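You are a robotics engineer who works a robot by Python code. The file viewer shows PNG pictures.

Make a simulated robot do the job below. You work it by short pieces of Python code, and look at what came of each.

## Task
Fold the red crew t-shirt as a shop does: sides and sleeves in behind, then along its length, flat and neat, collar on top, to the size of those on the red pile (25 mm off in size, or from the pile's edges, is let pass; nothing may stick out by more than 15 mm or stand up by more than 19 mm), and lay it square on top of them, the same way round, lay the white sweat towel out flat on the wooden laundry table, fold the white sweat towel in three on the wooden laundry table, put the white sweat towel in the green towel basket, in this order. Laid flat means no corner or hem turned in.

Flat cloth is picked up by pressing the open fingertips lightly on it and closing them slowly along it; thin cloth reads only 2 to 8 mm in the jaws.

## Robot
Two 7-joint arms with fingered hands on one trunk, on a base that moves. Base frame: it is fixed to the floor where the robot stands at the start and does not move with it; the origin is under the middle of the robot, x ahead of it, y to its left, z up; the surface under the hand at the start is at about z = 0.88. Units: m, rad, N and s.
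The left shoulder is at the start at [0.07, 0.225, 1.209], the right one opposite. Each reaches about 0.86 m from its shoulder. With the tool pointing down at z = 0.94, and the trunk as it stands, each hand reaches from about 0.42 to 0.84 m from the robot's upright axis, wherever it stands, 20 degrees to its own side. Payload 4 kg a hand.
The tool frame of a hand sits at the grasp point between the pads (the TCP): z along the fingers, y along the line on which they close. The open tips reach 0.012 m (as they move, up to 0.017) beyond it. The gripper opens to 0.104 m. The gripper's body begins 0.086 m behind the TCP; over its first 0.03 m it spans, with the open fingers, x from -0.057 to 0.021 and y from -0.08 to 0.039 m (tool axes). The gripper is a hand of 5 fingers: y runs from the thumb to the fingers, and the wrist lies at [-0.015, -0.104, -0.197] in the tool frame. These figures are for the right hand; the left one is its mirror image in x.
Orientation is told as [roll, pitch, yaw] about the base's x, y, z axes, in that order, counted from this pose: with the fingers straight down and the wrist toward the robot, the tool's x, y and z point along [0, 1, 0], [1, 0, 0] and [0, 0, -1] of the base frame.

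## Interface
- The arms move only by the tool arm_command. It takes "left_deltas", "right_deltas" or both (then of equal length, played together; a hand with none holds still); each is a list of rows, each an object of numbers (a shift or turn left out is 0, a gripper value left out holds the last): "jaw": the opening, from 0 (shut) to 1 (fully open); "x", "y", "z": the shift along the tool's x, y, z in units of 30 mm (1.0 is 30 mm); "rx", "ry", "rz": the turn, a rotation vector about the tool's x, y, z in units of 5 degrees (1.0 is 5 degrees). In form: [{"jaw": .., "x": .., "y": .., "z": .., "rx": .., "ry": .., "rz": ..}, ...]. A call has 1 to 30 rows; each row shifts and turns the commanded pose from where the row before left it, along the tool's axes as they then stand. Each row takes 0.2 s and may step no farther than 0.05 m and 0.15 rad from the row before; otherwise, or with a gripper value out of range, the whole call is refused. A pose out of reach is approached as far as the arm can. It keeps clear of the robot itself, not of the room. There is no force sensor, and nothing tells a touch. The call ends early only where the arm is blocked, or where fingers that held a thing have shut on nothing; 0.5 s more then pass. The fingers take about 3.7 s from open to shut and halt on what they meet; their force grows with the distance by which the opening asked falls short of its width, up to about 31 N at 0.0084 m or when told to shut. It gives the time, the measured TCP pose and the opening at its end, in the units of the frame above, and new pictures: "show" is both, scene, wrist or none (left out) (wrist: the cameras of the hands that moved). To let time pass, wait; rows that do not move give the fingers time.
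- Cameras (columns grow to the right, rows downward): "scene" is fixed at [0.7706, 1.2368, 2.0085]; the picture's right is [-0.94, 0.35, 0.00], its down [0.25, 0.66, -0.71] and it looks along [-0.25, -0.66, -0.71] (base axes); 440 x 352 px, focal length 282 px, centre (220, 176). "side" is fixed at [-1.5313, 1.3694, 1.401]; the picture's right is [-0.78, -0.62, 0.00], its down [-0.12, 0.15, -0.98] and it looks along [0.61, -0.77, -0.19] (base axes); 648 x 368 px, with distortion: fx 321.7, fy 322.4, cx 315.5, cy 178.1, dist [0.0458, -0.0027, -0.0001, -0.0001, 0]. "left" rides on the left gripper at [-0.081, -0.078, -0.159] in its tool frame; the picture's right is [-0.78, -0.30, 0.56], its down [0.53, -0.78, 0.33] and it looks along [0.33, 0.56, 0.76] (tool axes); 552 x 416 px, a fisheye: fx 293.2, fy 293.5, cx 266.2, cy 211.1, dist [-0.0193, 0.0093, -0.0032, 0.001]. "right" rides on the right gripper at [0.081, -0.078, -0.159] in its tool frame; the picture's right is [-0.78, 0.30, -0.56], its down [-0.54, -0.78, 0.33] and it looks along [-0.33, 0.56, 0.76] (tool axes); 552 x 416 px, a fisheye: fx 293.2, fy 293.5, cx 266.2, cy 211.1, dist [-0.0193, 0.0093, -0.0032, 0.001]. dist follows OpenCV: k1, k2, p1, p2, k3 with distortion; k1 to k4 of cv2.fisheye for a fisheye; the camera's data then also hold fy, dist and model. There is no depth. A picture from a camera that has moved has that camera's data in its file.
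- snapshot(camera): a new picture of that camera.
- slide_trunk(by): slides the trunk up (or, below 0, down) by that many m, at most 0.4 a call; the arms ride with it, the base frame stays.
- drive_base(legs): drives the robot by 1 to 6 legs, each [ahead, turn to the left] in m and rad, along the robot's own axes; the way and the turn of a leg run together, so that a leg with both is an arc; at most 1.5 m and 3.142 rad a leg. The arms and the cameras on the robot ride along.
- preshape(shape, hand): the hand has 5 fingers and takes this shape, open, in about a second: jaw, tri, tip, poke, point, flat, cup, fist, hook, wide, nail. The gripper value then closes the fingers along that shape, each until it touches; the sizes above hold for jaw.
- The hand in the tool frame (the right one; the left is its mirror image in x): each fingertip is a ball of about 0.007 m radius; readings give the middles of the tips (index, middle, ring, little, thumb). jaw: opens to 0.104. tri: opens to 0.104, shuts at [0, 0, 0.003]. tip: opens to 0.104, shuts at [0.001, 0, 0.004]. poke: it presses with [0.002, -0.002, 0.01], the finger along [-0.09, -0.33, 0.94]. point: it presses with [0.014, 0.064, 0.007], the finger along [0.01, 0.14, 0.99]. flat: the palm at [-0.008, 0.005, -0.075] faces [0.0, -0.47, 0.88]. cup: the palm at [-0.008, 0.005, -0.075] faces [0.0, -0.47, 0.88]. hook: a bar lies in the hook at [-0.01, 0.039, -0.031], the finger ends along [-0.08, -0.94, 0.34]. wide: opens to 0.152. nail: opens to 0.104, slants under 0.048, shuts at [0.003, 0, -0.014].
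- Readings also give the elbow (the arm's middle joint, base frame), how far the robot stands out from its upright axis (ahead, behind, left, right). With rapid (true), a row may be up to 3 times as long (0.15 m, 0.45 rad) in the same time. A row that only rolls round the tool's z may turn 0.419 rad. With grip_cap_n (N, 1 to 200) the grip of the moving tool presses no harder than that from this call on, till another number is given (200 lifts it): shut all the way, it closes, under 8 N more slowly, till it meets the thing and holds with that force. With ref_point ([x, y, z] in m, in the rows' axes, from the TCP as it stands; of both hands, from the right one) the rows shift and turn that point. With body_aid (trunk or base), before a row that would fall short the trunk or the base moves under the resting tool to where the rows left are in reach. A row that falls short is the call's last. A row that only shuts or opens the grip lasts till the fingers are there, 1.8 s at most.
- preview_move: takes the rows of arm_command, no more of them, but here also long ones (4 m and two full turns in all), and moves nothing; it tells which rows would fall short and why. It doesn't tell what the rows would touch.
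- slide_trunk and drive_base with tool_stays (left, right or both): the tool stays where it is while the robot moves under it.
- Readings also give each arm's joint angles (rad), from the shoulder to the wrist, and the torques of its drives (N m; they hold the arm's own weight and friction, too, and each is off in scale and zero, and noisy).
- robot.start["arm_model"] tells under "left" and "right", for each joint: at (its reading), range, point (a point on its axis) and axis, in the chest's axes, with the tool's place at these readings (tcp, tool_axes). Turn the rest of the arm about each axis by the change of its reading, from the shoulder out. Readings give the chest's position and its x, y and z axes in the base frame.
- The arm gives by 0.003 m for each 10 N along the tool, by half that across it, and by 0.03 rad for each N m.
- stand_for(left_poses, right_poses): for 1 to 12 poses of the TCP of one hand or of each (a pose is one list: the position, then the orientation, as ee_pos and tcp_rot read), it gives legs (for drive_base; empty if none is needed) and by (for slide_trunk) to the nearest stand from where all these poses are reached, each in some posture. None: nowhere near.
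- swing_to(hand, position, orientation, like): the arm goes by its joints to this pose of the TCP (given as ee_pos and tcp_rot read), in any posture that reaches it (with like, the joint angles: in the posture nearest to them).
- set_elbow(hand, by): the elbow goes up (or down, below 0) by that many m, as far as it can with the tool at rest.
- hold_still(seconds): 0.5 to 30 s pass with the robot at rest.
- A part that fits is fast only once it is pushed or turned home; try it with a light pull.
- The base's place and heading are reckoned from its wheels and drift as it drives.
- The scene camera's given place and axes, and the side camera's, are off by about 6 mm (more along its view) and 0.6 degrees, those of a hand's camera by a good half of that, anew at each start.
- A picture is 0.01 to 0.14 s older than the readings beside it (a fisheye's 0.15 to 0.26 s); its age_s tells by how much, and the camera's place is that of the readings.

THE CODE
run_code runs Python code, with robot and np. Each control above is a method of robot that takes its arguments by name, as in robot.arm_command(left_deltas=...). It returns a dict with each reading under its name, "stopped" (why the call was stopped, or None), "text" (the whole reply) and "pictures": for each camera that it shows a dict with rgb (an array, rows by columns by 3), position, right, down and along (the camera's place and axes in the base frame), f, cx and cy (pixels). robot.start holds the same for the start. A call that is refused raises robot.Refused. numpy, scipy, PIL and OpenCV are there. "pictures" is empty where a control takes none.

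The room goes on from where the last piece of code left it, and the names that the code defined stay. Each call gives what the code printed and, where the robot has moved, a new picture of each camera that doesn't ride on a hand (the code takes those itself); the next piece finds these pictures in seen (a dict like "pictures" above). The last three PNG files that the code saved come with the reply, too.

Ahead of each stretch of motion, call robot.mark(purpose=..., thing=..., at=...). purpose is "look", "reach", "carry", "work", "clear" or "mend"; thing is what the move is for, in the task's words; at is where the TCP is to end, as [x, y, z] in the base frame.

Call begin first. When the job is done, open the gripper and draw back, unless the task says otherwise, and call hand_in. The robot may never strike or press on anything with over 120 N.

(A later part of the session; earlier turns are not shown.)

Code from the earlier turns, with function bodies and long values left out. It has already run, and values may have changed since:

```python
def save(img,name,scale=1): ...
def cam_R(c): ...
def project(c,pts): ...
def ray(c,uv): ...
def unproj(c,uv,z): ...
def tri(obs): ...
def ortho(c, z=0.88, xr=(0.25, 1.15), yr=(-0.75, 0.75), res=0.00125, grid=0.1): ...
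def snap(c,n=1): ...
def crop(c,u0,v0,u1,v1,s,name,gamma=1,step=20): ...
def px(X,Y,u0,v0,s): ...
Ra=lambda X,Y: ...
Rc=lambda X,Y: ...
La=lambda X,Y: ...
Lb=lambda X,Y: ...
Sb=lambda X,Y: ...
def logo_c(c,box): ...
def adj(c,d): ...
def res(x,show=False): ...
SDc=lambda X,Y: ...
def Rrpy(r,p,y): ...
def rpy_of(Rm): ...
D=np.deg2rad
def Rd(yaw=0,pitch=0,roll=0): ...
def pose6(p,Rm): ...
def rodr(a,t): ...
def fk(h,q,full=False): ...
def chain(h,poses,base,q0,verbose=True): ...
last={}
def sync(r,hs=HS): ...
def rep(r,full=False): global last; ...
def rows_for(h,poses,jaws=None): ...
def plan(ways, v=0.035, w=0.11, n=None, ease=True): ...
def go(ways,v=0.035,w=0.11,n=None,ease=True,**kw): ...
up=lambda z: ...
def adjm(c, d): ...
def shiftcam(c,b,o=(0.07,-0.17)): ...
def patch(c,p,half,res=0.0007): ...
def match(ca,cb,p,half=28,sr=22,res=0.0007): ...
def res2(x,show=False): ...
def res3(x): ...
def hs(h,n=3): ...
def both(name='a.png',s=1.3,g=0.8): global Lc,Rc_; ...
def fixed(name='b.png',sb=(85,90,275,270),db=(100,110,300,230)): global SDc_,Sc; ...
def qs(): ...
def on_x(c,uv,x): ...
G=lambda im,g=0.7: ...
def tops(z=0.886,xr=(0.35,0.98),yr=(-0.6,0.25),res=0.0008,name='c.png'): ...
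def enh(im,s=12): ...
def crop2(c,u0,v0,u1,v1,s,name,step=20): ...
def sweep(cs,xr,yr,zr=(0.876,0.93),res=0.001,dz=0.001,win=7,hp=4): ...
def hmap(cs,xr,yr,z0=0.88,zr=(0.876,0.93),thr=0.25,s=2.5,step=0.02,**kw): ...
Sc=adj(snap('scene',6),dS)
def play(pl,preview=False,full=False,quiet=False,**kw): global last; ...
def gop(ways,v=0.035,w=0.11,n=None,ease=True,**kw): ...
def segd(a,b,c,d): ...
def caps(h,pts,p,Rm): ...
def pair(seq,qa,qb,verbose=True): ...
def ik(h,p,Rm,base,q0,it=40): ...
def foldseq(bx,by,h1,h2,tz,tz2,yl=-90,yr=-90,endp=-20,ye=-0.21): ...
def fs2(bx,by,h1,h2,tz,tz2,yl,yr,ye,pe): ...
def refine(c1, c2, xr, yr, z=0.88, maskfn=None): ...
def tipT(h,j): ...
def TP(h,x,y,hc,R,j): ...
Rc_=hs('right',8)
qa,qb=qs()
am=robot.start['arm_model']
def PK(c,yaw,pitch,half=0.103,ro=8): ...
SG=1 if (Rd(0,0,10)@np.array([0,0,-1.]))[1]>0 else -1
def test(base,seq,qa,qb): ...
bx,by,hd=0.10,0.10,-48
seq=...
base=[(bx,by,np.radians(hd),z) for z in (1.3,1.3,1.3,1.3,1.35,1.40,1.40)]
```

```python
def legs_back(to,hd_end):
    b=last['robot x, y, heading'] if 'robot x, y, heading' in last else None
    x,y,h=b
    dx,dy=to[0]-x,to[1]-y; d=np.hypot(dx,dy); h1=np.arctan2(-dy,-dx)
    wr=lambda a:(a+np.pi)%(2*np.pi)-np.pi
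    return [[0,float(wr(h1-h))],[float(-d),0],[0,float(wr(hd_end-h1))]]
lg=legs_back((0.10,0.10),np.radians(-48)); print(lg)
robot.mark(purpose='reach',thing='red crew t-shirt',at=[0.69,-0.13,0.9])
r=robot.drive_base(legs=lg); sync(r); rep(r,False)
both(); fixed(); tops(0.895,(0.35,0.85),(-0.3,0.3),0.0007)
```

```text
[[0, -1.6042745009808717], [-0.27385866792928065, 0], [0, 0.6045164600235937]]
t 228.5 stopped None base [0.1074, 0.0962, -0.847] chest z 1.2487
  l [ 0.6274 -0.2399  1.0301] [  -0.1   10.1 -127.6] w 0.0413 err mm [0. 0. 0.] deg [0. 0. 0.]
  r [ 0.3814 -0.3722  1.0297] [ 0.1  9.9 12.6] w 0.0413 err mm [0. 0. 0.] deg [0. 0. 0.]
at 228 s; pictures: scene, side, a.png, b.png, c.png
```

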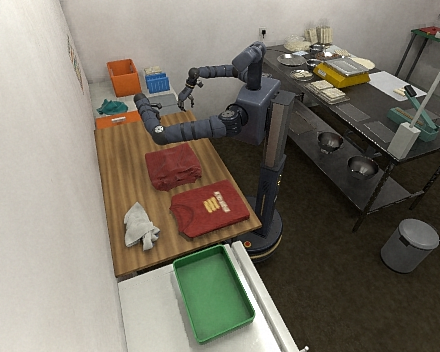

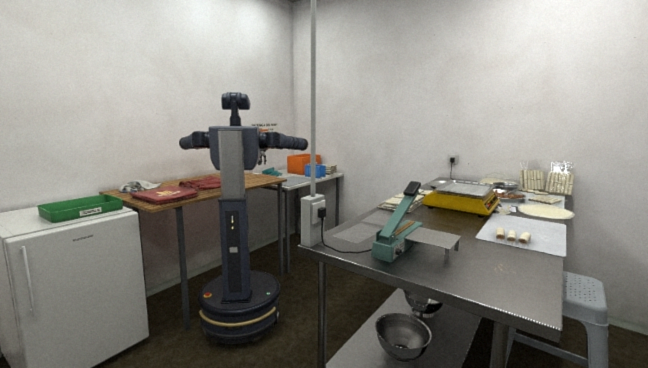

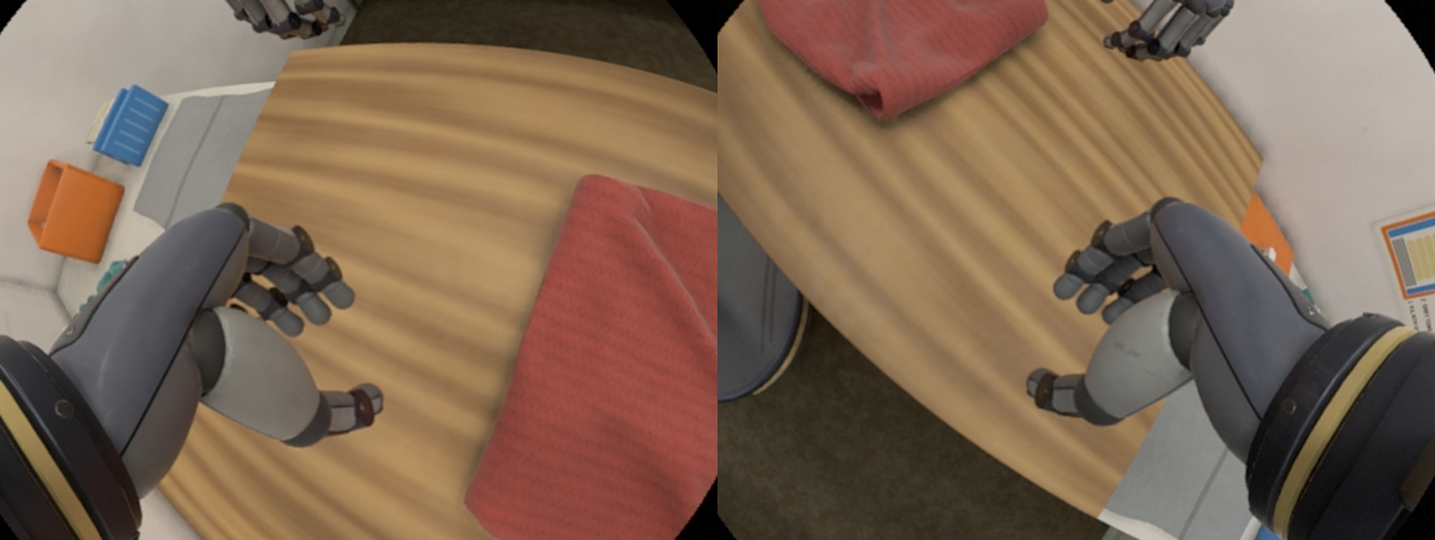

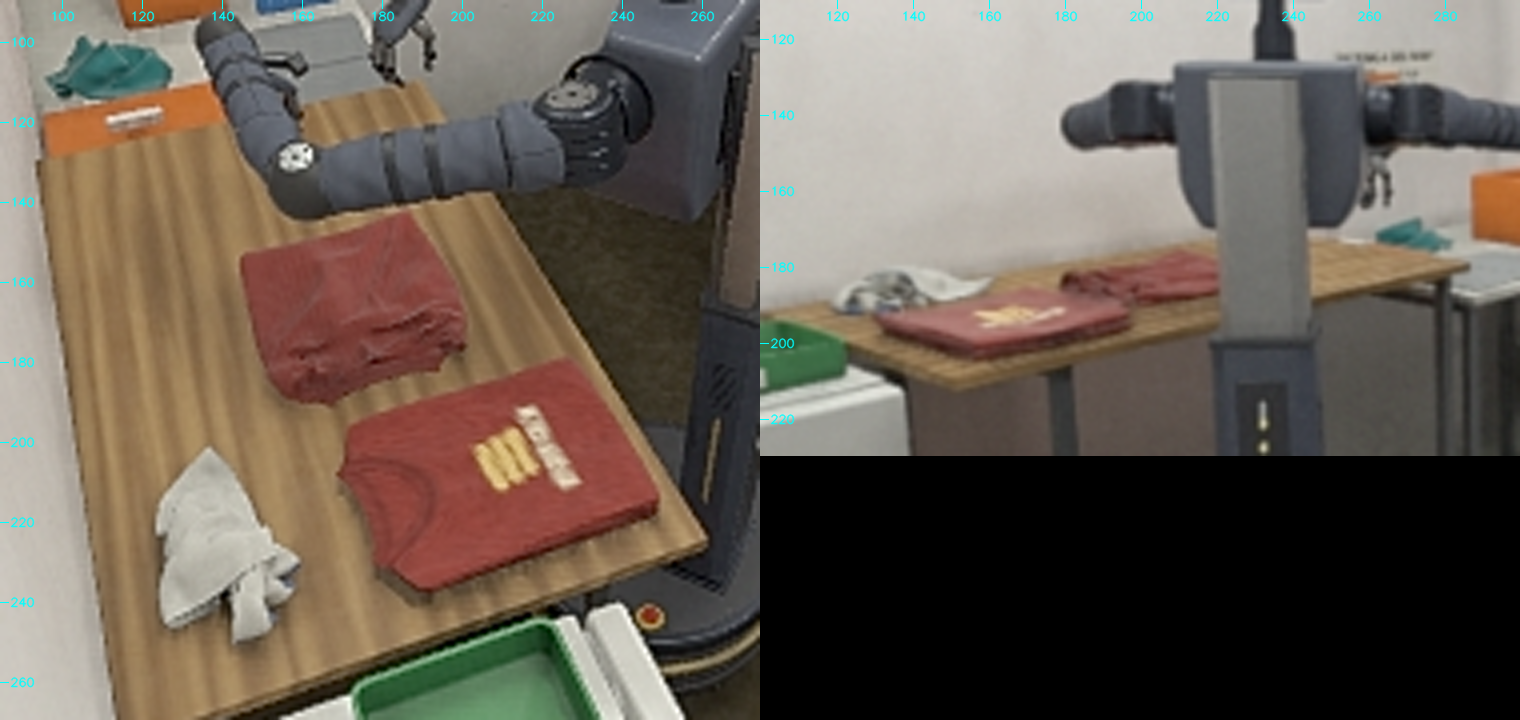

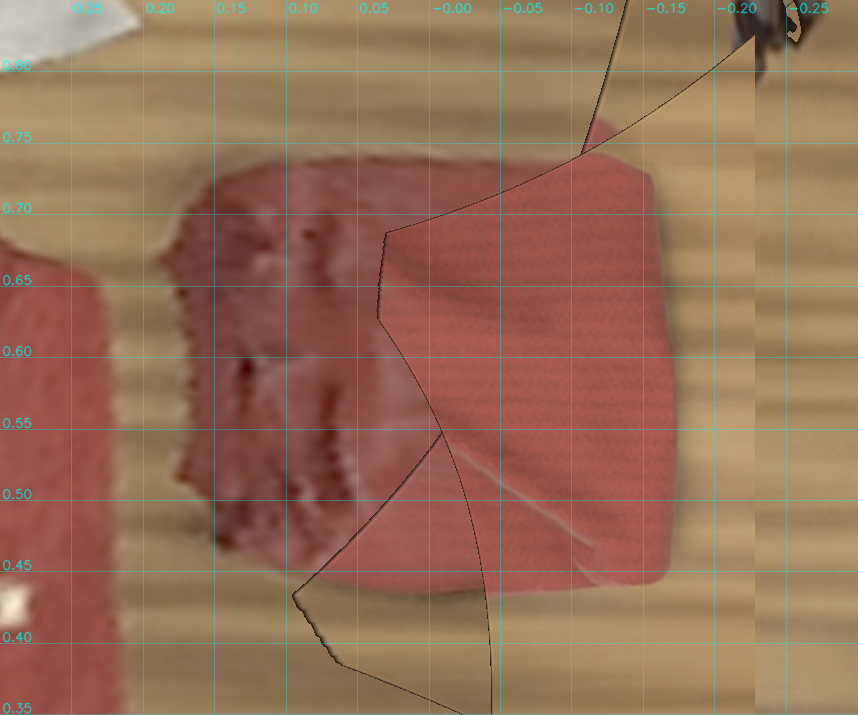

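```python
crop2(Rc_,20,0,270,110,5,'c.png')
YW=-87.5
def GR(h,x,y,hc,pit,j,ro=8):
    R=Rd(YW,pit,(SG if h=='left' else -SG)*ro)
    return TP(h,x,y,hc,R,j)
apL,apR=-0.160,-0.168
wl=[GR('left',0.703,apL-0.015,0.075,10,0.42)]
wr=[GR('right',0.474,apR-0.015,0.075,10,0.42)]
print(wl[0][0],wr[0][0])
robot.mark(purpose='reach',thing='red crew t-shirt',at=[float(v) for v in wl[0][0]])
r=gop({'left':wl,'right':wr},w=0.13,full=True)
both()
```

```text
[ 0.6912531  -0.14813187  0.97294528] [ 0.48336049 -0.1552103   0.97294528]
16 rows: every row is in reach
t 232.1 stopped None base [0.1074, 0.0962, -0.847] chest z 1.2487
  l [ 0.6918 -0.1474  0.9724] [ -7.9   9.8 -87.3] w 0.0433 err mm [ 0.5  0.7 -0.5] deg [-0.2 -0.1  0.2]
     q [1.227, 0.97, -1.278, 1.508, 1.588, -1.119, -0.162] tq [12.64, 3.89, 8.27, 1.49, 0.25, 0.48, -0.04]
     tips [[-0.0059, 0.0292, 0.0046], [0.0112, 0.0286, 0.0041], [0.0272, 0.029, 0.0], [0.0423, 0.0302, -0.012], [-0.0001, -0.0298, 0.003]]
  r [ 0.4845 -0.1549  0.973 ] [  7.8   9.9 -87.7] w 0.0429 err mm [1.1 0.3 0.1] deg [-0.1  0.2 -0.2]
     q [1.351, -0.072, -1.578, 1.667, 0.941, -1.873, 2.41] tq [14.67, -2.71, 7.27, 0.67, -0.62, -0.42, 0.02]
     tips [[0.0058, 0.0285, 0.004], [-0.0108, 0.0292, 0.0032], [-0.0285, 0.0285, -0.0005], [-0.0419, 0.0313, -0.0119], [-0.0004, -0.0289, 0.0029]]
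at 232 s; pictures: scene, side, c.png, a.png
```

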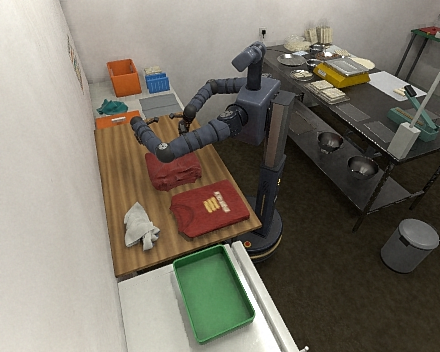

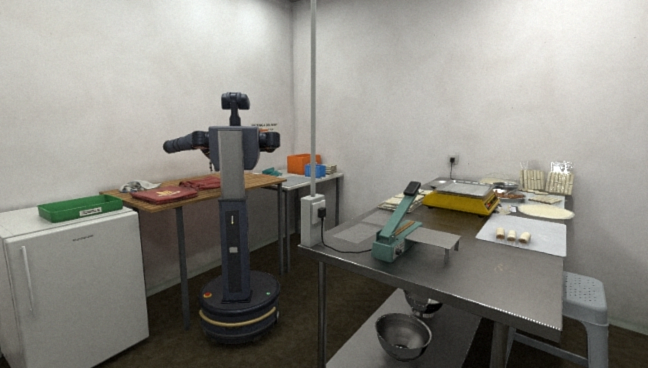

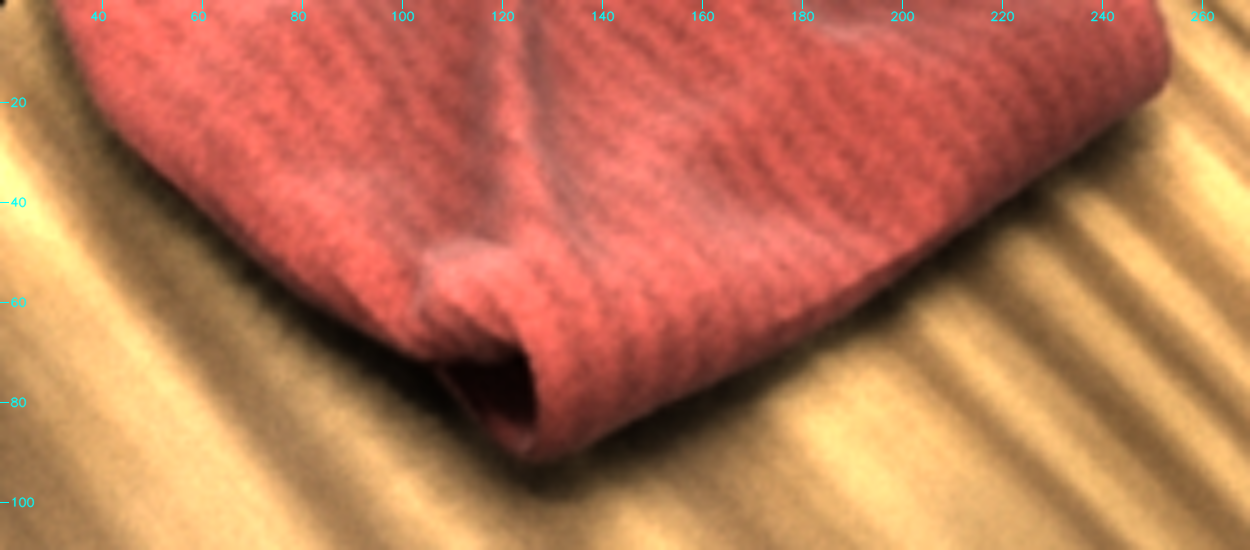

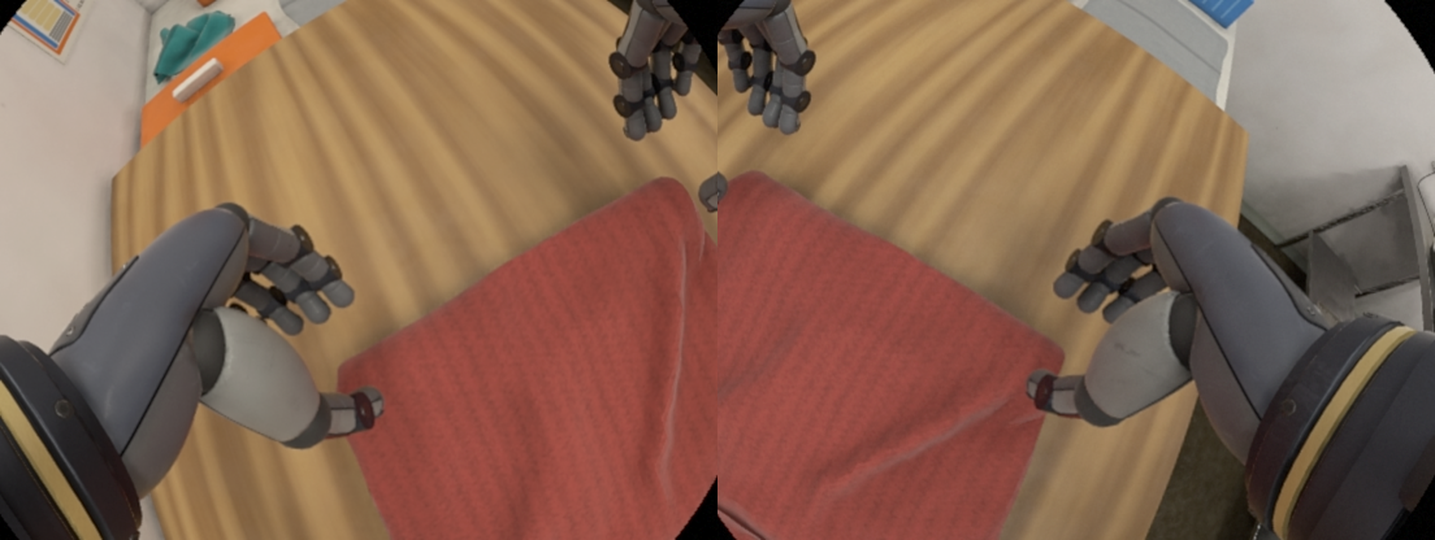

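```python
Lc=hs('left',6); Rc_=hs('right',6)
a=ortho(Lc,0.90,(0.40,0.78),(-0.22,0.0),0.0005,0.02); b=ortho(Rc_,0.90,(0.40,0.78),(-0.22,0.0),0.0005,0.02)
save(np.concatenate([a,b],1),'a.png')
Rr=refine(Lc,Rc_,(0.36,0.95),(-0.45,-0.19))
save(hmap([Lc,Rr],(0.42,0.76),(-0.2,0.02),zr=(0.876,0.935)),'b.png')
print(Lc['position'],Rc_['position'])
```

```text
refine 19052 [-4.2  0.2 -0.  -1.4 -7.8  7.1]
[ 0.62830513 -0.10256471  1.1462306 ] [ 0.54048725 -0.09831575  1.15465288]
at 232 s; pictures: a.png, b.png
```

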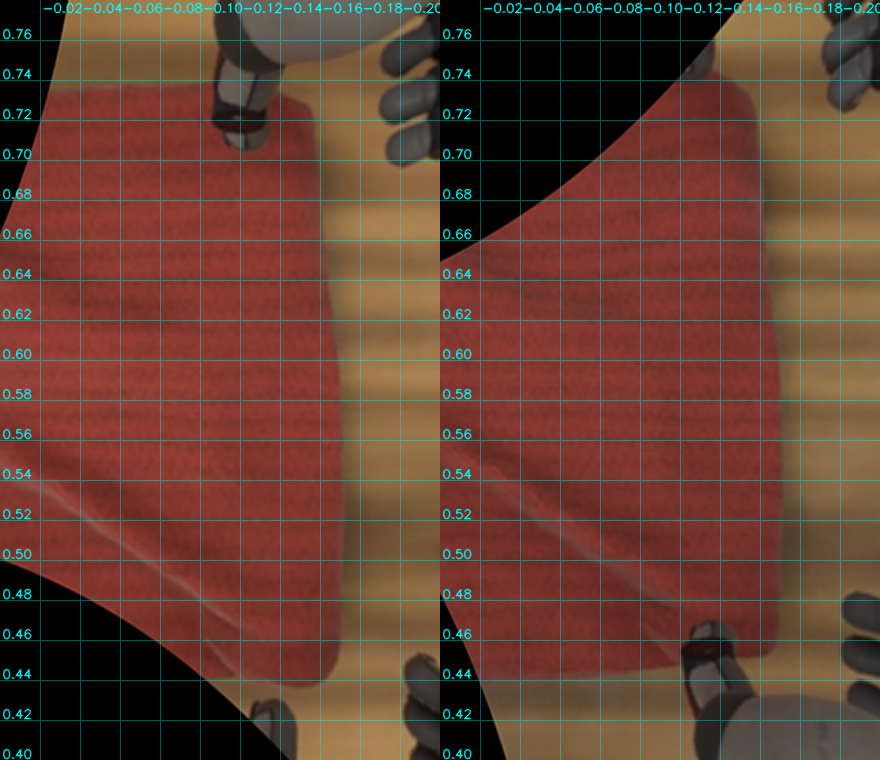

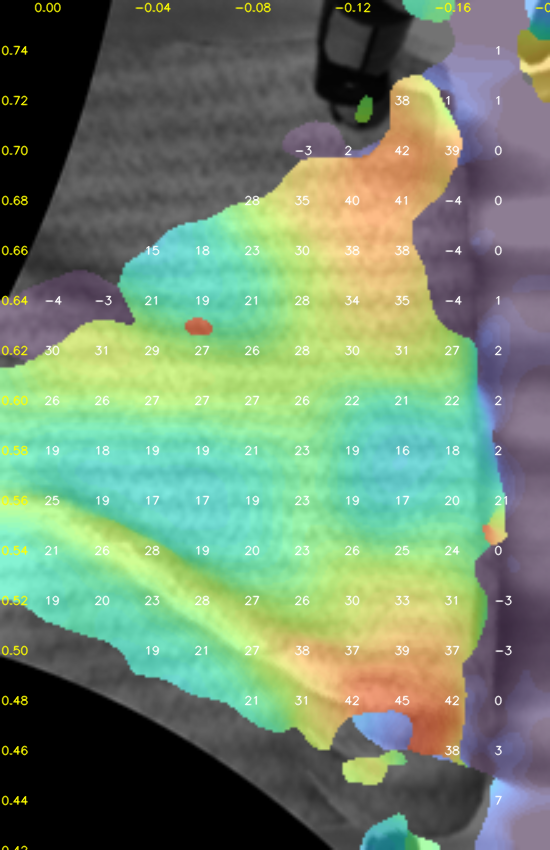

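```python
apL,apR=-0.160,-0.169
wl=[GR('left',0.700,apL-0.017,0.03,10,0.42),GR('left',0.700,apL-0.016,0.0,11,0.42)]
wr=[GR('right',0.477,apR-0.017,0.03,10,0.42),GR('right',0.477,apR-0.016,0.0,11,0.42)]
robot.mark(purpose='reach',thing='red crew t-shirt',at=[float(v) for v in wl[1][0]])
r=gop({'left':wl,'right':wr},v=0.018,full=True)
both()
```

```text
7 rows: every row is in reach
t 233.9 stopped None base [0.1074, 0.0962, -0.847] chest z 1.2484
  l [ 0.6886 -0.1488  0.8983] [ -7.9  11.  -87.4] w 0.0437 err mm [ 0.3  0.5 -0.1] deg [ 0.  -0.1  0.1]
     q [1.138, 0.918, -1.346, 1.428, 1.557, -0.991, -0.209] tq [12.71, 4.34, 7.53, 1.6, 0.31, 0.23, -0.05]
     tips [[-0.0059, 0.0292, 0.0046], [0.0112, 0.0286, 0.0041], [0.0272, 0.029, 0.0], [0.0423, 0.0302, -0.012], [-0.0001, -0.0298, 0.003]]
  r [ 0.4869 -0.1571  0.899 ] [  8.1  10.8 -87.6] w 0.0433 err mm [0.5 0.3 0.6] deg [-0.2 -0.1 -0.1]
     q [1.223, -0.065, -1.667, 1.587, 0.813, -1.751, 2.4] tq [14.27, -3.63, 7.15, 2.11, -0.45, -0.27, 0.06]
     tips [[0.0058, 0.0285, 0.004], [-0.0108, 0.0292, 0.0032], [-0.0285, 0.0285, -0.0005], [-0.0419, 0.0313, -0.0119], [-0.0004, -0.0289, 0.0029]]
at 234 s; pictures: scene, side, a.png
```

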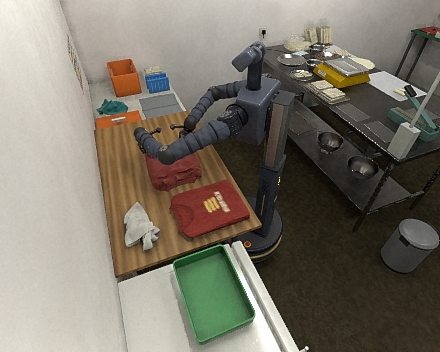

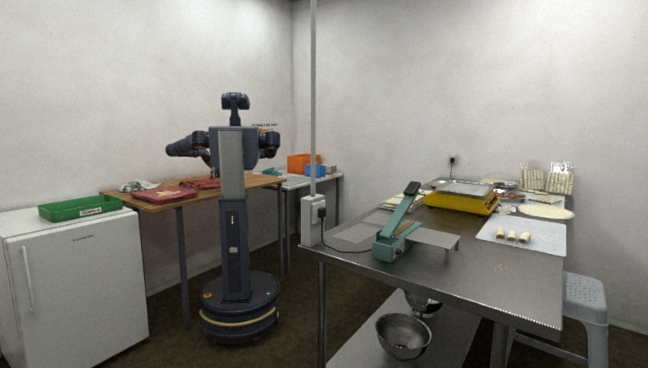

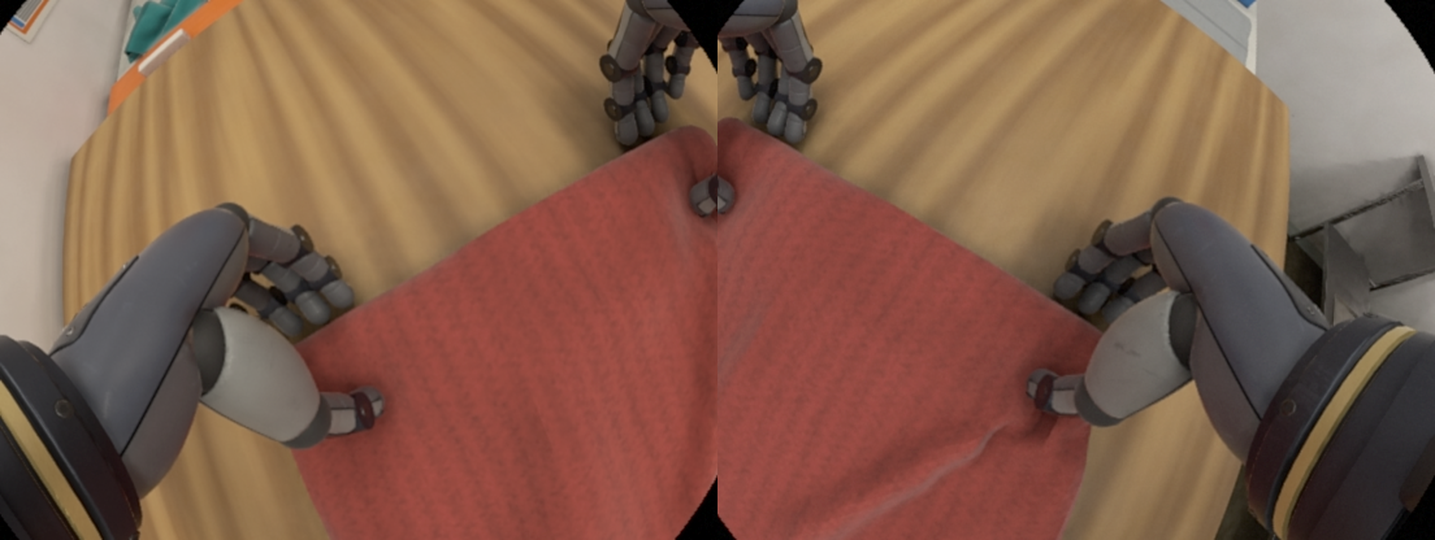

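```python
def closeways(h,x,ap,N=8):
    out=[]
    for i in range(1,N+1):
        s=i/N; j=0.42*(1-s); je=max(j,0.09); f=(0.42-je)/0.33
        p,R,_=GR(h,x,ap-0.016+0.021*f,-0.0005,11+6*f,je)
        out.append((p,R,j))
    return out
wl=closeways('left',0.700,apL); wr=closeways('right',0.477,apR)
robot.mark(purpose='reach',thing='red crew t-shirt',at=[float(v) for v in wl[-1][0]])
r=go({'left':wl,'right':wr},n=8,ease=False,grip_cap_n=12,full=True)
both()
```

```text
t 236.1 stopped None base [0.1074, 0.0962, -0.847] chest z 1.2483
  l [ 0.6893 -0.1454  0.8965] [ -8.   16.9 -87.5] w 0.0164 err mm [0.3 0.7 0.8] deg [-0.1  0.   0. ]
     q [1.175, 0.866, -1.372, 1.368, 1.539, -1.096, -0.187] tq [12.65, 4.47, 6.56, 0.97, 0.13, 0.23, -0.1]
     tips [[-0.0067, 0.0135, 0.0031], [0.0118, 0.014, 0.0031], [0.0282, 0.012, 0.0009], [0.0433, 0.0143, -0.0112], [-0.0008, -0.0086, 0.0008]]
  r [ 0.4879 -0.154   0.8969] [  8.2  17.  -87.6] w 0.016 err mm [0.8 0.1 1.2] deg [ 0.  -0.2 -0.2]
     q [1.201, -0.026, -1.616, 1.583, 0.859, -1.691, 2.358] tq [13.93, -3.17, 6.64, 1.86, -0.2, -0.04, -0.07]
     tips [[0.0067, 0.0123, 0.003], [-0.0102, 0.0125, 0.0029], [-0.027, 0.0107, 0.0011], [-0.0426, 0.0123, -0.0118], [0.0001, -0.0078, 0.0001]]
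at 236 s; pictures: scene, side, a.png
```

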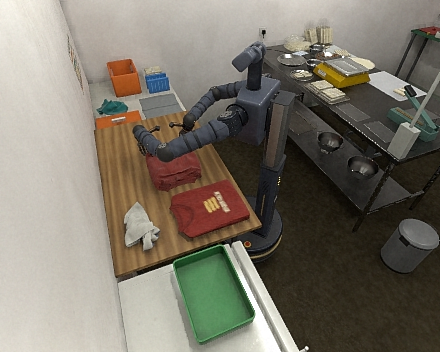

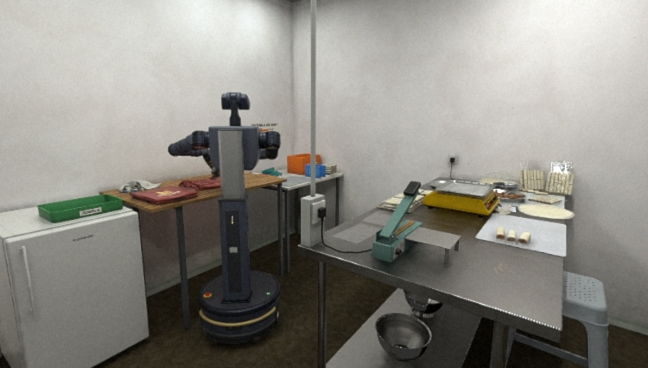

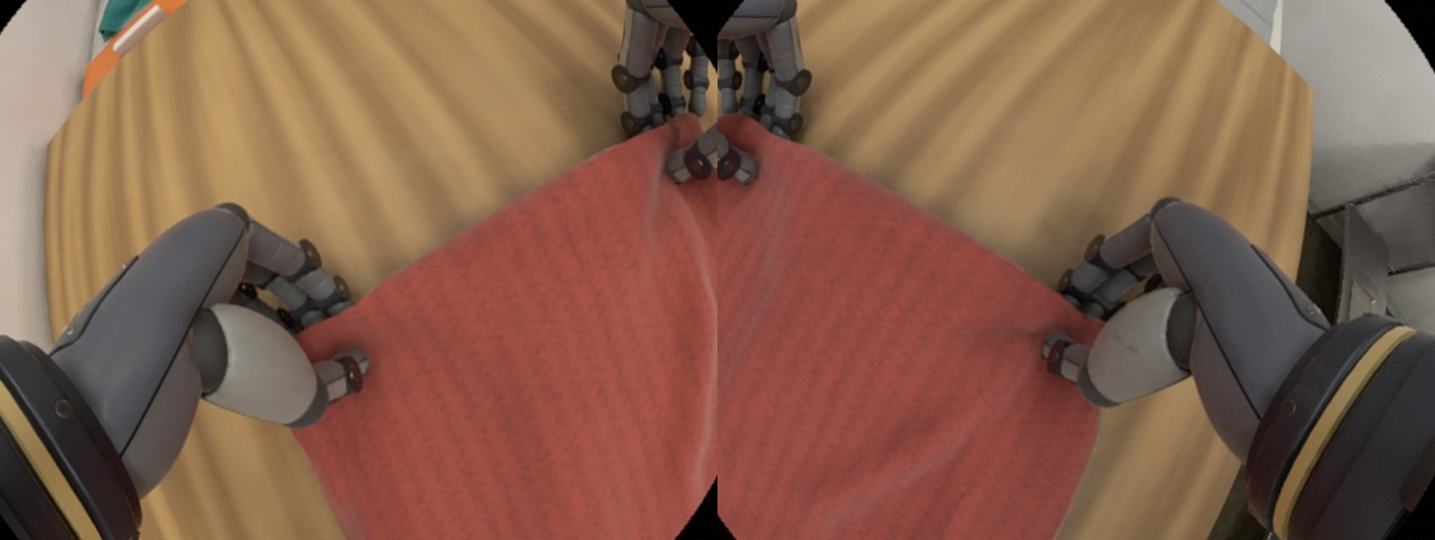

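```python
def PK2(c,yaw,pitch,half=0.1008,ro=8):
    a=np.radians(yaw); t=np.array([-np.sin(a),np.cos(a),0]); c=np.array(c,float)
    return (c+half*t,Rd(yaw,pitch,SG*ro),0.0),(c-half*t,Rd(yaw,pitch,-SG*ro),0.0)
def two(seq,**k):
    L=[];R=[]
    for s in seq:
        a,b=PK2(*s,**k); L.append(a); R.append(b)
    return {'left':L,'right':R}
robot.mark(purpose='carry',thing='red crew t-shirt',at=[0.69,-0.15,1.02])
r=gop(two([((0.588,-0.152,0.93),YW,16),((0.586,-0.158,1.02),-85,10)],half=0.1018),v=0.02,full=True)
both(); fixed()
```

```text
9 rows: every row is in reach
t 238.3 stopped None base [0.1074, 0.0962, -0.847] chest z 1.2496
  l [ 0.6878 -0.1487  1.0194] [ -8.2  10.3 -84.9] w 0.0101 err mm [ 0.4  0.4 -0.6] deg [0.3 0.2 0.1]
     q [1.314, 0.981, -1.265, 1.55, 1.597, -1.201, -0.065] tq [13.25, 3.94, 8.43, 0.79, 0.23, 0.56, 0.02]
     tips [[-0.0061, 0.0119, 0.0031], [0.0112, 0.0107, 0.0029], [0.0273, 0.0091, 0.0016], [0.0431, 0.0088, -0.0124], [-0.0015, -0.0086, 0.0018]]
  r [ 0.4851 -0.1665  1.0197] [  7.8  10.2 -85. ] w 0.0097 err mm [ 0.5  0.4 -0.3] deg [0.2 0.2 0.1]
     q [1.506, -0.037, -1.576, 1.7, 1.089, -1.829, 2.375] tq [16.17, -0.73, 8.03, 0.33, -0.56, -0.34, -0.01]
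     tips [[0.0064, 0.012, 0.0046], [-0.0106, 0.0118, 0.0038], [-0.0278, 0.0064, -0.0001], [-0.043, 0.0084, -0.0125], [0.001, -0.0079, 0.0014]]
at 239 s; pictures: scene, side, a.png, b.png
```

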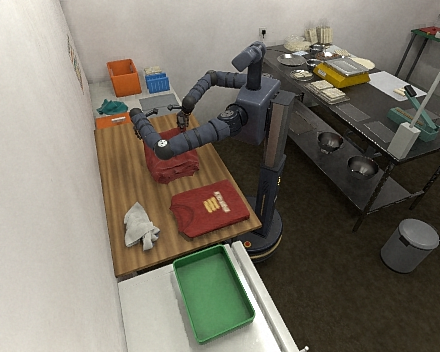

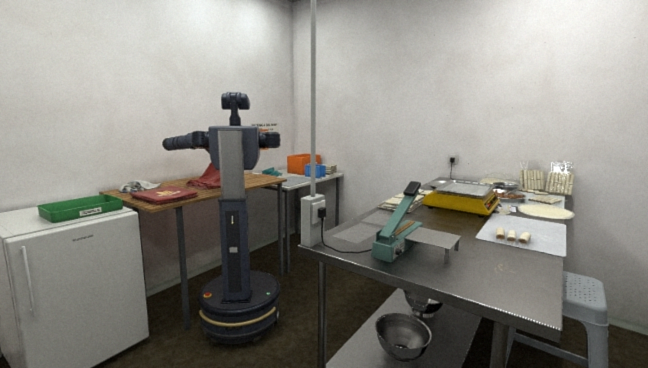

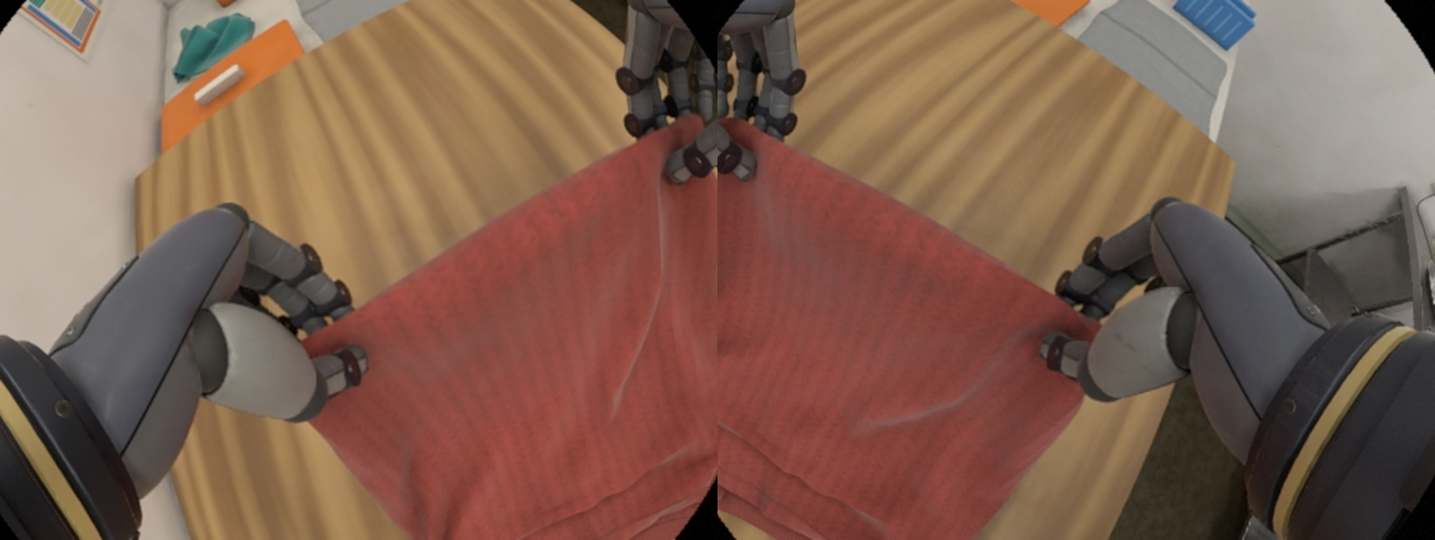

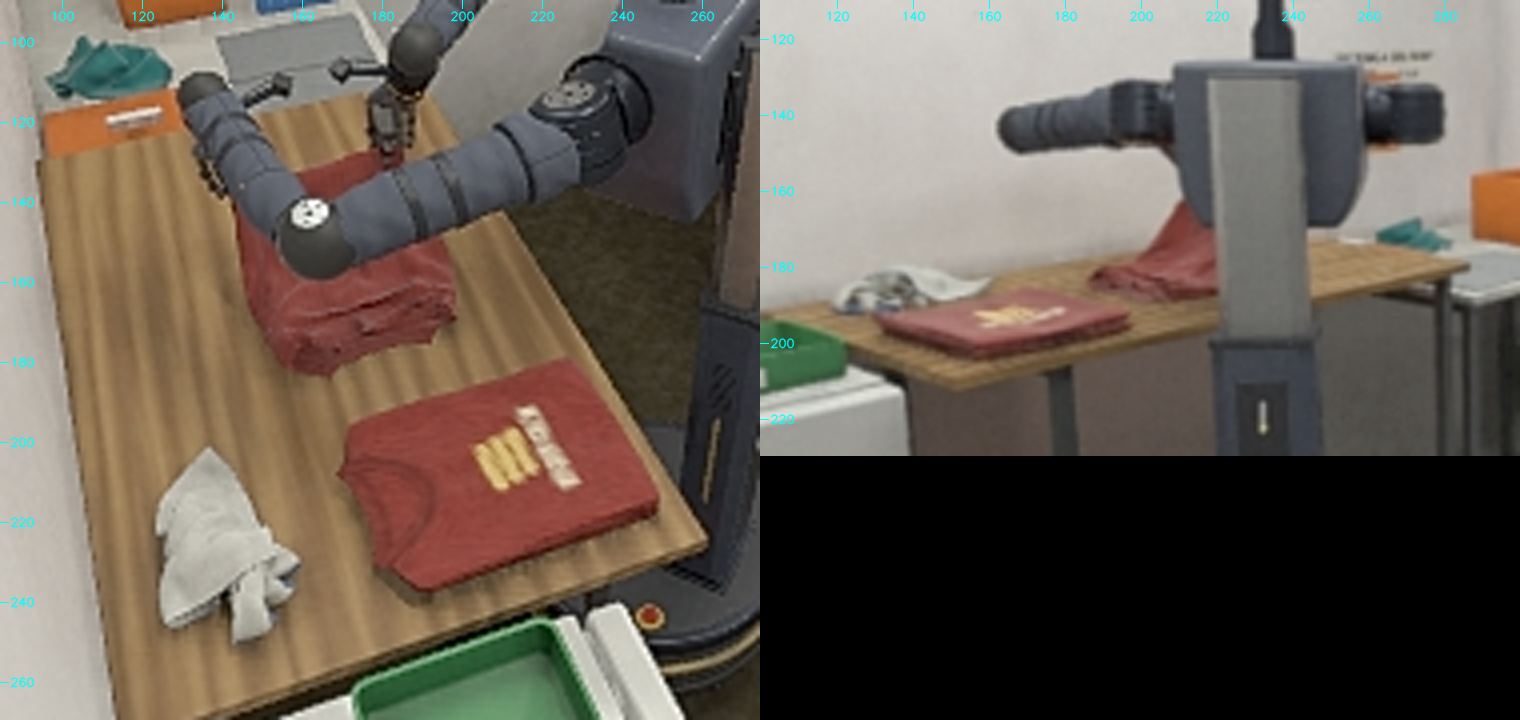

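```python
robot.mark(purpose='carry',thing='red crew t-shirt',at=[0.55,-0.25,1.31])
r=robot.slide_trunk(by=0.17); sync(r); rep(r,False)
r=gop(two([((0.575,-0.175,1.26),-76,2),((0.54,-0.235,1.305),-60,-10),((0.48,-0.31,1.32),-48.5,-20)],half=0.1018),v=0.025,w=0.07,full=True)
both(); fixed(sb=(85,60,275,240),db=(100,80,300,230))
```

```text
t 241.5 stopped None base [0.1074, 0.0962, -0.847] chest z 1.417
  l [ 0.6881 -0.1481  1.1883] [ -7.8  10.1 -84.9] w 0.0097 err mm [0. 0. 0.] deg [0. 0. 0.]
  r [ 0.4858 -0.167   1.1894] [  7.8  10.2 -85. ] w 0.0097 err mm [0. 0. 0.] deg [0. 0. 0.]
15 rows: every row is in reach
t 245.1 stopped None base [0.1074, 0.0962, -0.847] chest z 1.4188
  l [ 0.5563 -0.243   1.322 ] [ -8.1 -20.  -48.8] w 0.0097 err mm [ 0.1 -0.5  2. ] deg [-0.   0.1 -0.3]
     q [1.456, 0.799, -1.267, 2.19, 0.695, -1.428, 1.36] tq [12.44, 1.14, 8.21, 0.14, -1.12, 0.26, -0.09]
     tips [[-0.0061, 0.0119, 0.0031], [0.0112, 0.0107, 0.0029], [0.027, 0.0075, 0.0011], [0.0431, 0.0088, -0.0124], [0.0001, -0.0073, 0.0012]]
  r [ 0.4023 -0.3769  1.3207] [  8.3 -20.3 -49. ] w 0.0086 err mm [-1.5  0.6  0.7] deg [-0.  -0.4 -0.4]
     q [1.841, 0.756, -1.707, 2.187, 0.754, -1.293, 1.639] tq [14.31, -2.27, 8.39, -1.58, -1.1, -0.02, 0.08]
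     tips [[0.0058, 0.0121, 0.0041], [-0.0106, 0.0118, 0.0038], [-0.0278, 0.0061, 0.0011], [-0.043, 0.0084, -0.0125], [0.0023, -0.0072, 0.0009]]
at 246 s; pictures: scene, side, a.png, b.png
```

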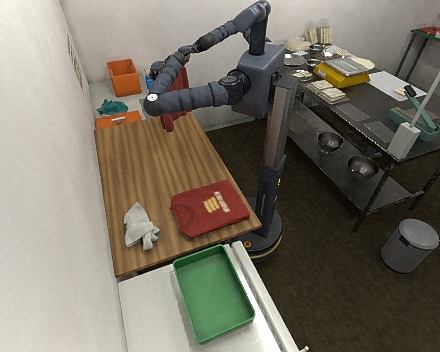

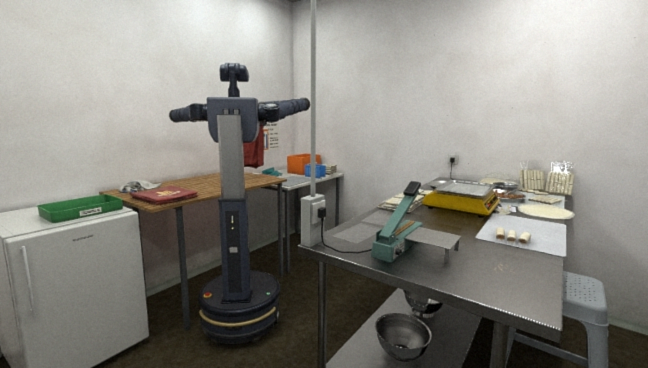

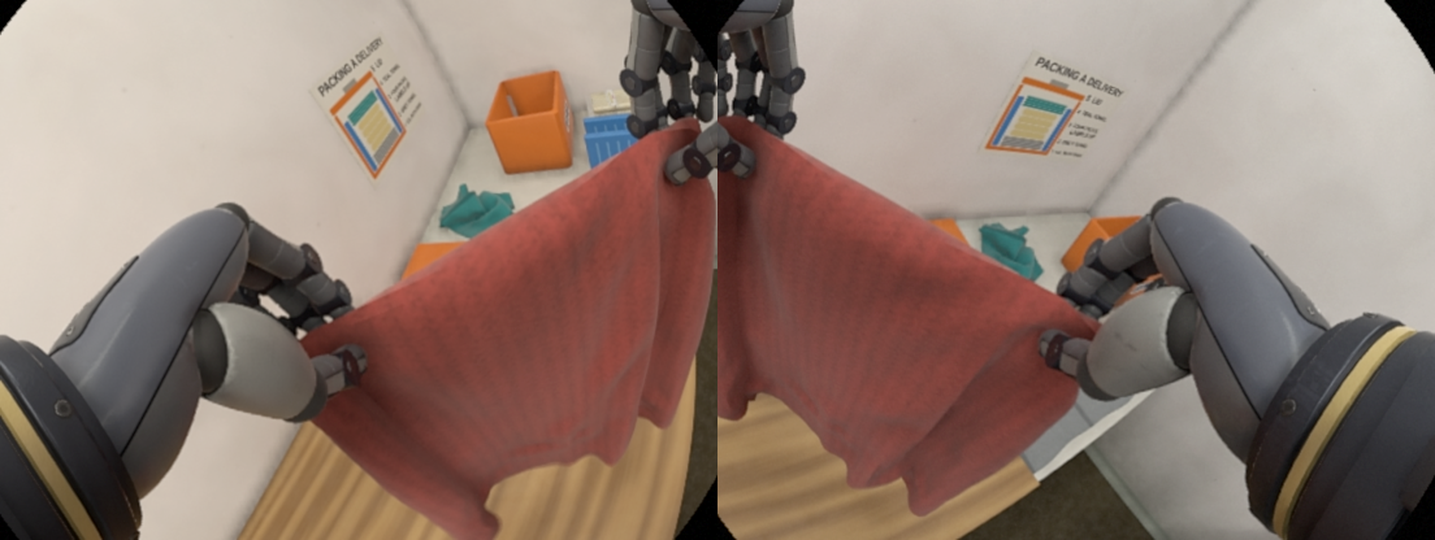

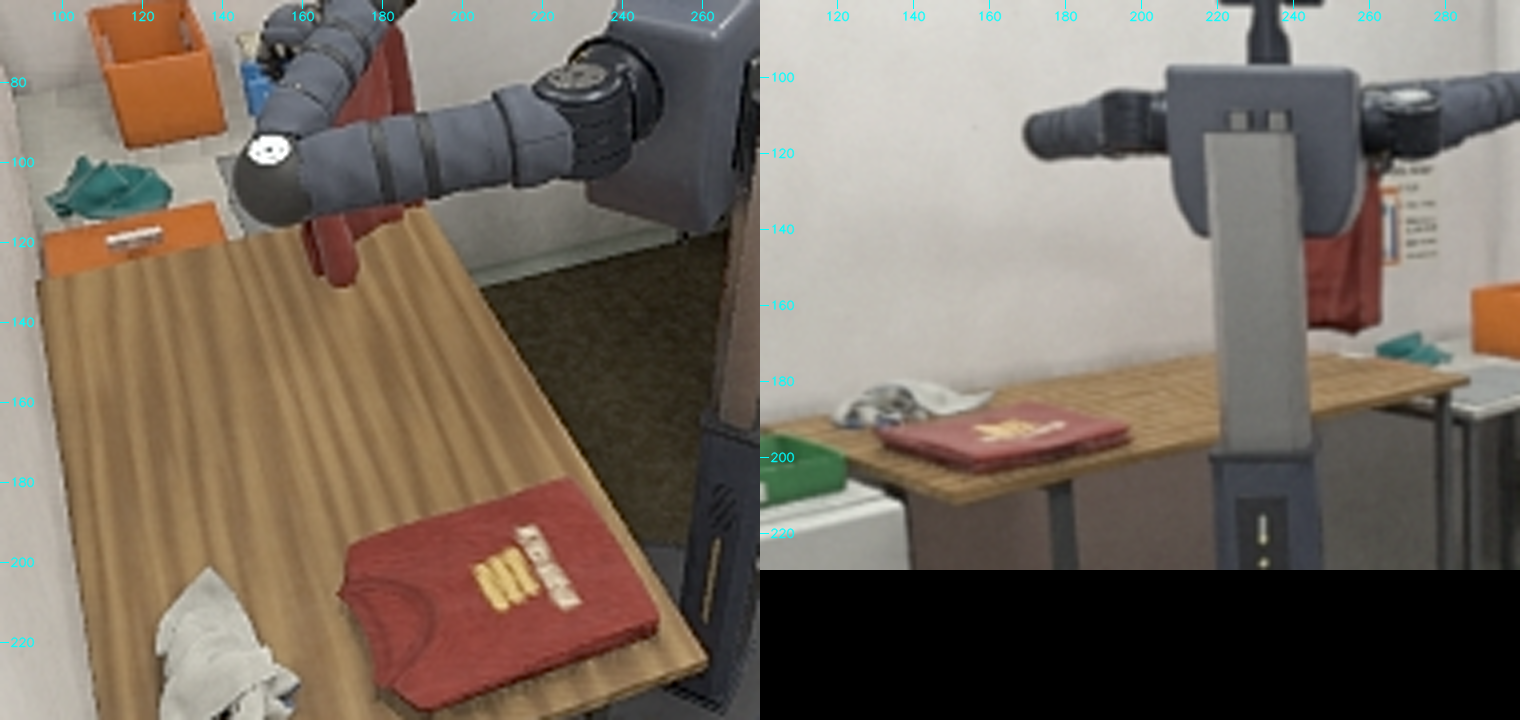

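```python
qa,qb=qs()
for bx in (-0.10,-0.16):
  print(bx)
  seq=[((0.46,0.376,1.32),2.4,-20),((0.72,0.387,1.32),2.4,-25),((0.73,0.387,1.235),2.4,-25),((0.55,0.38,1.10),2.4,-35),((0.42,0.374,0.98),2.4,-45),((0.335,0.370,0.925),2.4,-55),((0.28,0.368,0.92),2.4,-55)]
  base=[(bx,0.353,np.radians(2.4),z) for z in (1.42,1.42,1.40,1.40,1.40,1.40,1.40)]
  o=test(base,seq,qa,qb)
```

```text
-0.1
   (0.46, 0.376, 1.32) 2.4 -20 L [ 1.64  0.79 -1.5   2.15  0.72 -1.34  1.48] 0.000 R [ 1.73  0.79 -1.59  2.15  0.74 -1.3   1.53] 0.000
   (0.72, 0.387, 1.32) 2.4 -25 L [ 1.54  0.34 -1.38  1.    0.77 -0.8   0.91] 0.000 R [ 1.55  0.34 -1.42  1.    0.79 -0.78  0.93] 0.000
   (0.73, 0.387, 1.235) 2.4 -25 L [ 1.4   0.3  -1.32  0.92  0.65 -0.71  0.92] 0.000 R [ 1.41  0.3  -1.34  0.92  0.66 -0.7   0.92] 0.000
   (0.55, 0.38, 1.1) 2.4 -35 L [ 0.77  0.6  -1.14  1.75 -0.23 -0.93  1.41] 0.000 R [ 0.78  0.61 -1.15  1.75 -0.23 -0.93  1.43] 0.000
   (0.42, 0.374, 0.98) 2.4 -45 L [ 0.25  0.6  -1.12  1.76 -1.08 -0.91  1.85] 0.000 R [ 0.26  0.61 -1.13  1.77 -1.08 -0.91  1.86] 0.000
   (0.335, 0.37, 0.925) 2.4 -55 L [ 0.09  0.56 -1.24  1.57 -1.59 -1.12  2.22] 0.000 R [ 0.09  0.56 -1.24  1.58 -1.59 -1.12  2.22] 0.000
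   (0.28, 0.368, 0.92) 2.4 -55 L [-0.02  0.58 -1.26  1.62 -1.67 -1.19  2.22] 0.000 R [-0.02  0.58 -1.26  1.62 -1.67 -1.2   2.22] 0.000
-0.16
   (0.46, 0.376, 1.32) 2.4 -20 L [ 1.56  0.71 -1.41  1.93  0.71 -1.26  1.33] 0.000 R [ 1.66  0.73 -1.54  1.93  0.74 -1.2   1.39] 0.000
   (0.72, 0.387, 1.32) 2.4 -25 L [ 1.57  0.03 -1.3   0.34  1.04 -0.59  0.45] 0.003 R [ 1.58  0.04 -1.34  0.35  1.08 -0.59  0.45] 0.002
   (0.73, 0.387, 1.235) 2.4 -25 L [ 1.48 -0.01 -1.33  0.25  1.05 -0.46  0.44] 0.010 R [ 1.49 -0.   -1.35  0.25  1.09 -0.46  0.42] 0.009
   (0.55, 0.38, 1.1) 2.4 -35 L [ 0.83  0.49 -1.09  1.5  -0.18 -0.79  1.34] 0.000 R [ 0.83  0.5  -1.09  1.51 -0.18 -0.78  1.35] 0.000
   (0.42, 0.374, 0.98) 2.4 -45 L [ 0.33  0.51 -1.03  1.6  -1.04 -0.78  1.83] 0.000 R [ 0.32  0.52 -1.02  1.61 -1.04 -0.76  1.83] 0.000
   (0.335, 0.37, 0.925) 2.4 -55 L [ 0.18  0.5  -1.19  1.47 -1.55 -1.02  2.24] 0.000 R [ 0.18  0.52 -1.18  1.47 -1.55 -1.01  2.26] 0.000
   (0.28, 0.368, 0.92) 2.4 -55 L [ 0.08  0.54 -1.22  1.54 -1.61 -1.1   2.23] 0.000 R [ 0.08  0.55 -1.22  1.55 -1.61 -1.1   2.24] 0.000
at 246 s; pictures: none, as the robot has not moved
```

```python
robot.mark(purpose='carry',thing='red crew t-shirt',at=[0.45,0.47,1.32])
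x,y,h=last['robot x, y, heading']
dx,dy=-0.10-x,0.353-y; d=np.hypot(dx,dy); h1=np.arctan2(-dy,-dx); t1=2*(h1-h)
r=robot.drive_base(legs=[[float(-d),float(t1)],[0,float(np.radians(2.4)-(h+t1))]]); sync(r); rep(r,True)
both(); fixed(sb=(110,90,300,280),db=(100,80,300,230))
```

```text
t 251.3 stopped None base [-0.0988, 0.3468, 0.043] chest z 1.4188
  l [0.4467 0.4819 1.3217] [ -8.2 -20.    2.2] w 0.0097 err mm [0. 0. 0.] deg [0. 0. 0.]
     q [1.454, 0.798, -1.265, 2.19, 0.693, -1.431, 1.363] tq [12.4, 1.08, 7.95, -0.41, -1.26, 0.36, -0.03]
     tips [[-0.0061, 0.0119, 0.0031], [0.0112, 0.0107, 0.0029], [0.027, 0.0075, 0.0011], [0.0431, 0.0088, -0.0124], [0.0001, -0.0073, 0.0012]]
  r [0.4524 0.2778 1.3209] [  8.  -20.3   2.1] w 0.0086 err mm [0. 0. 0.] deg [0. 0. 0.]
     q [1.84, 0.756, -1.705, 2.187, 0.756, -1.292, 1.632] tq [14.01, -1.64, 8.12, -1.4, -1.07, -0.04, 0.02]
     tips [[0.0058, 0.0121, 0.0041], [-0.0109, 0.0108, 0.0042], [-0.0278, 0.0061, 0.0011], [-0.043, 0.0084, -0.0125], [0.0032, -0.0075, 0.0011]]
at 252 s; pictures: scene, side, a.png, b.png
```

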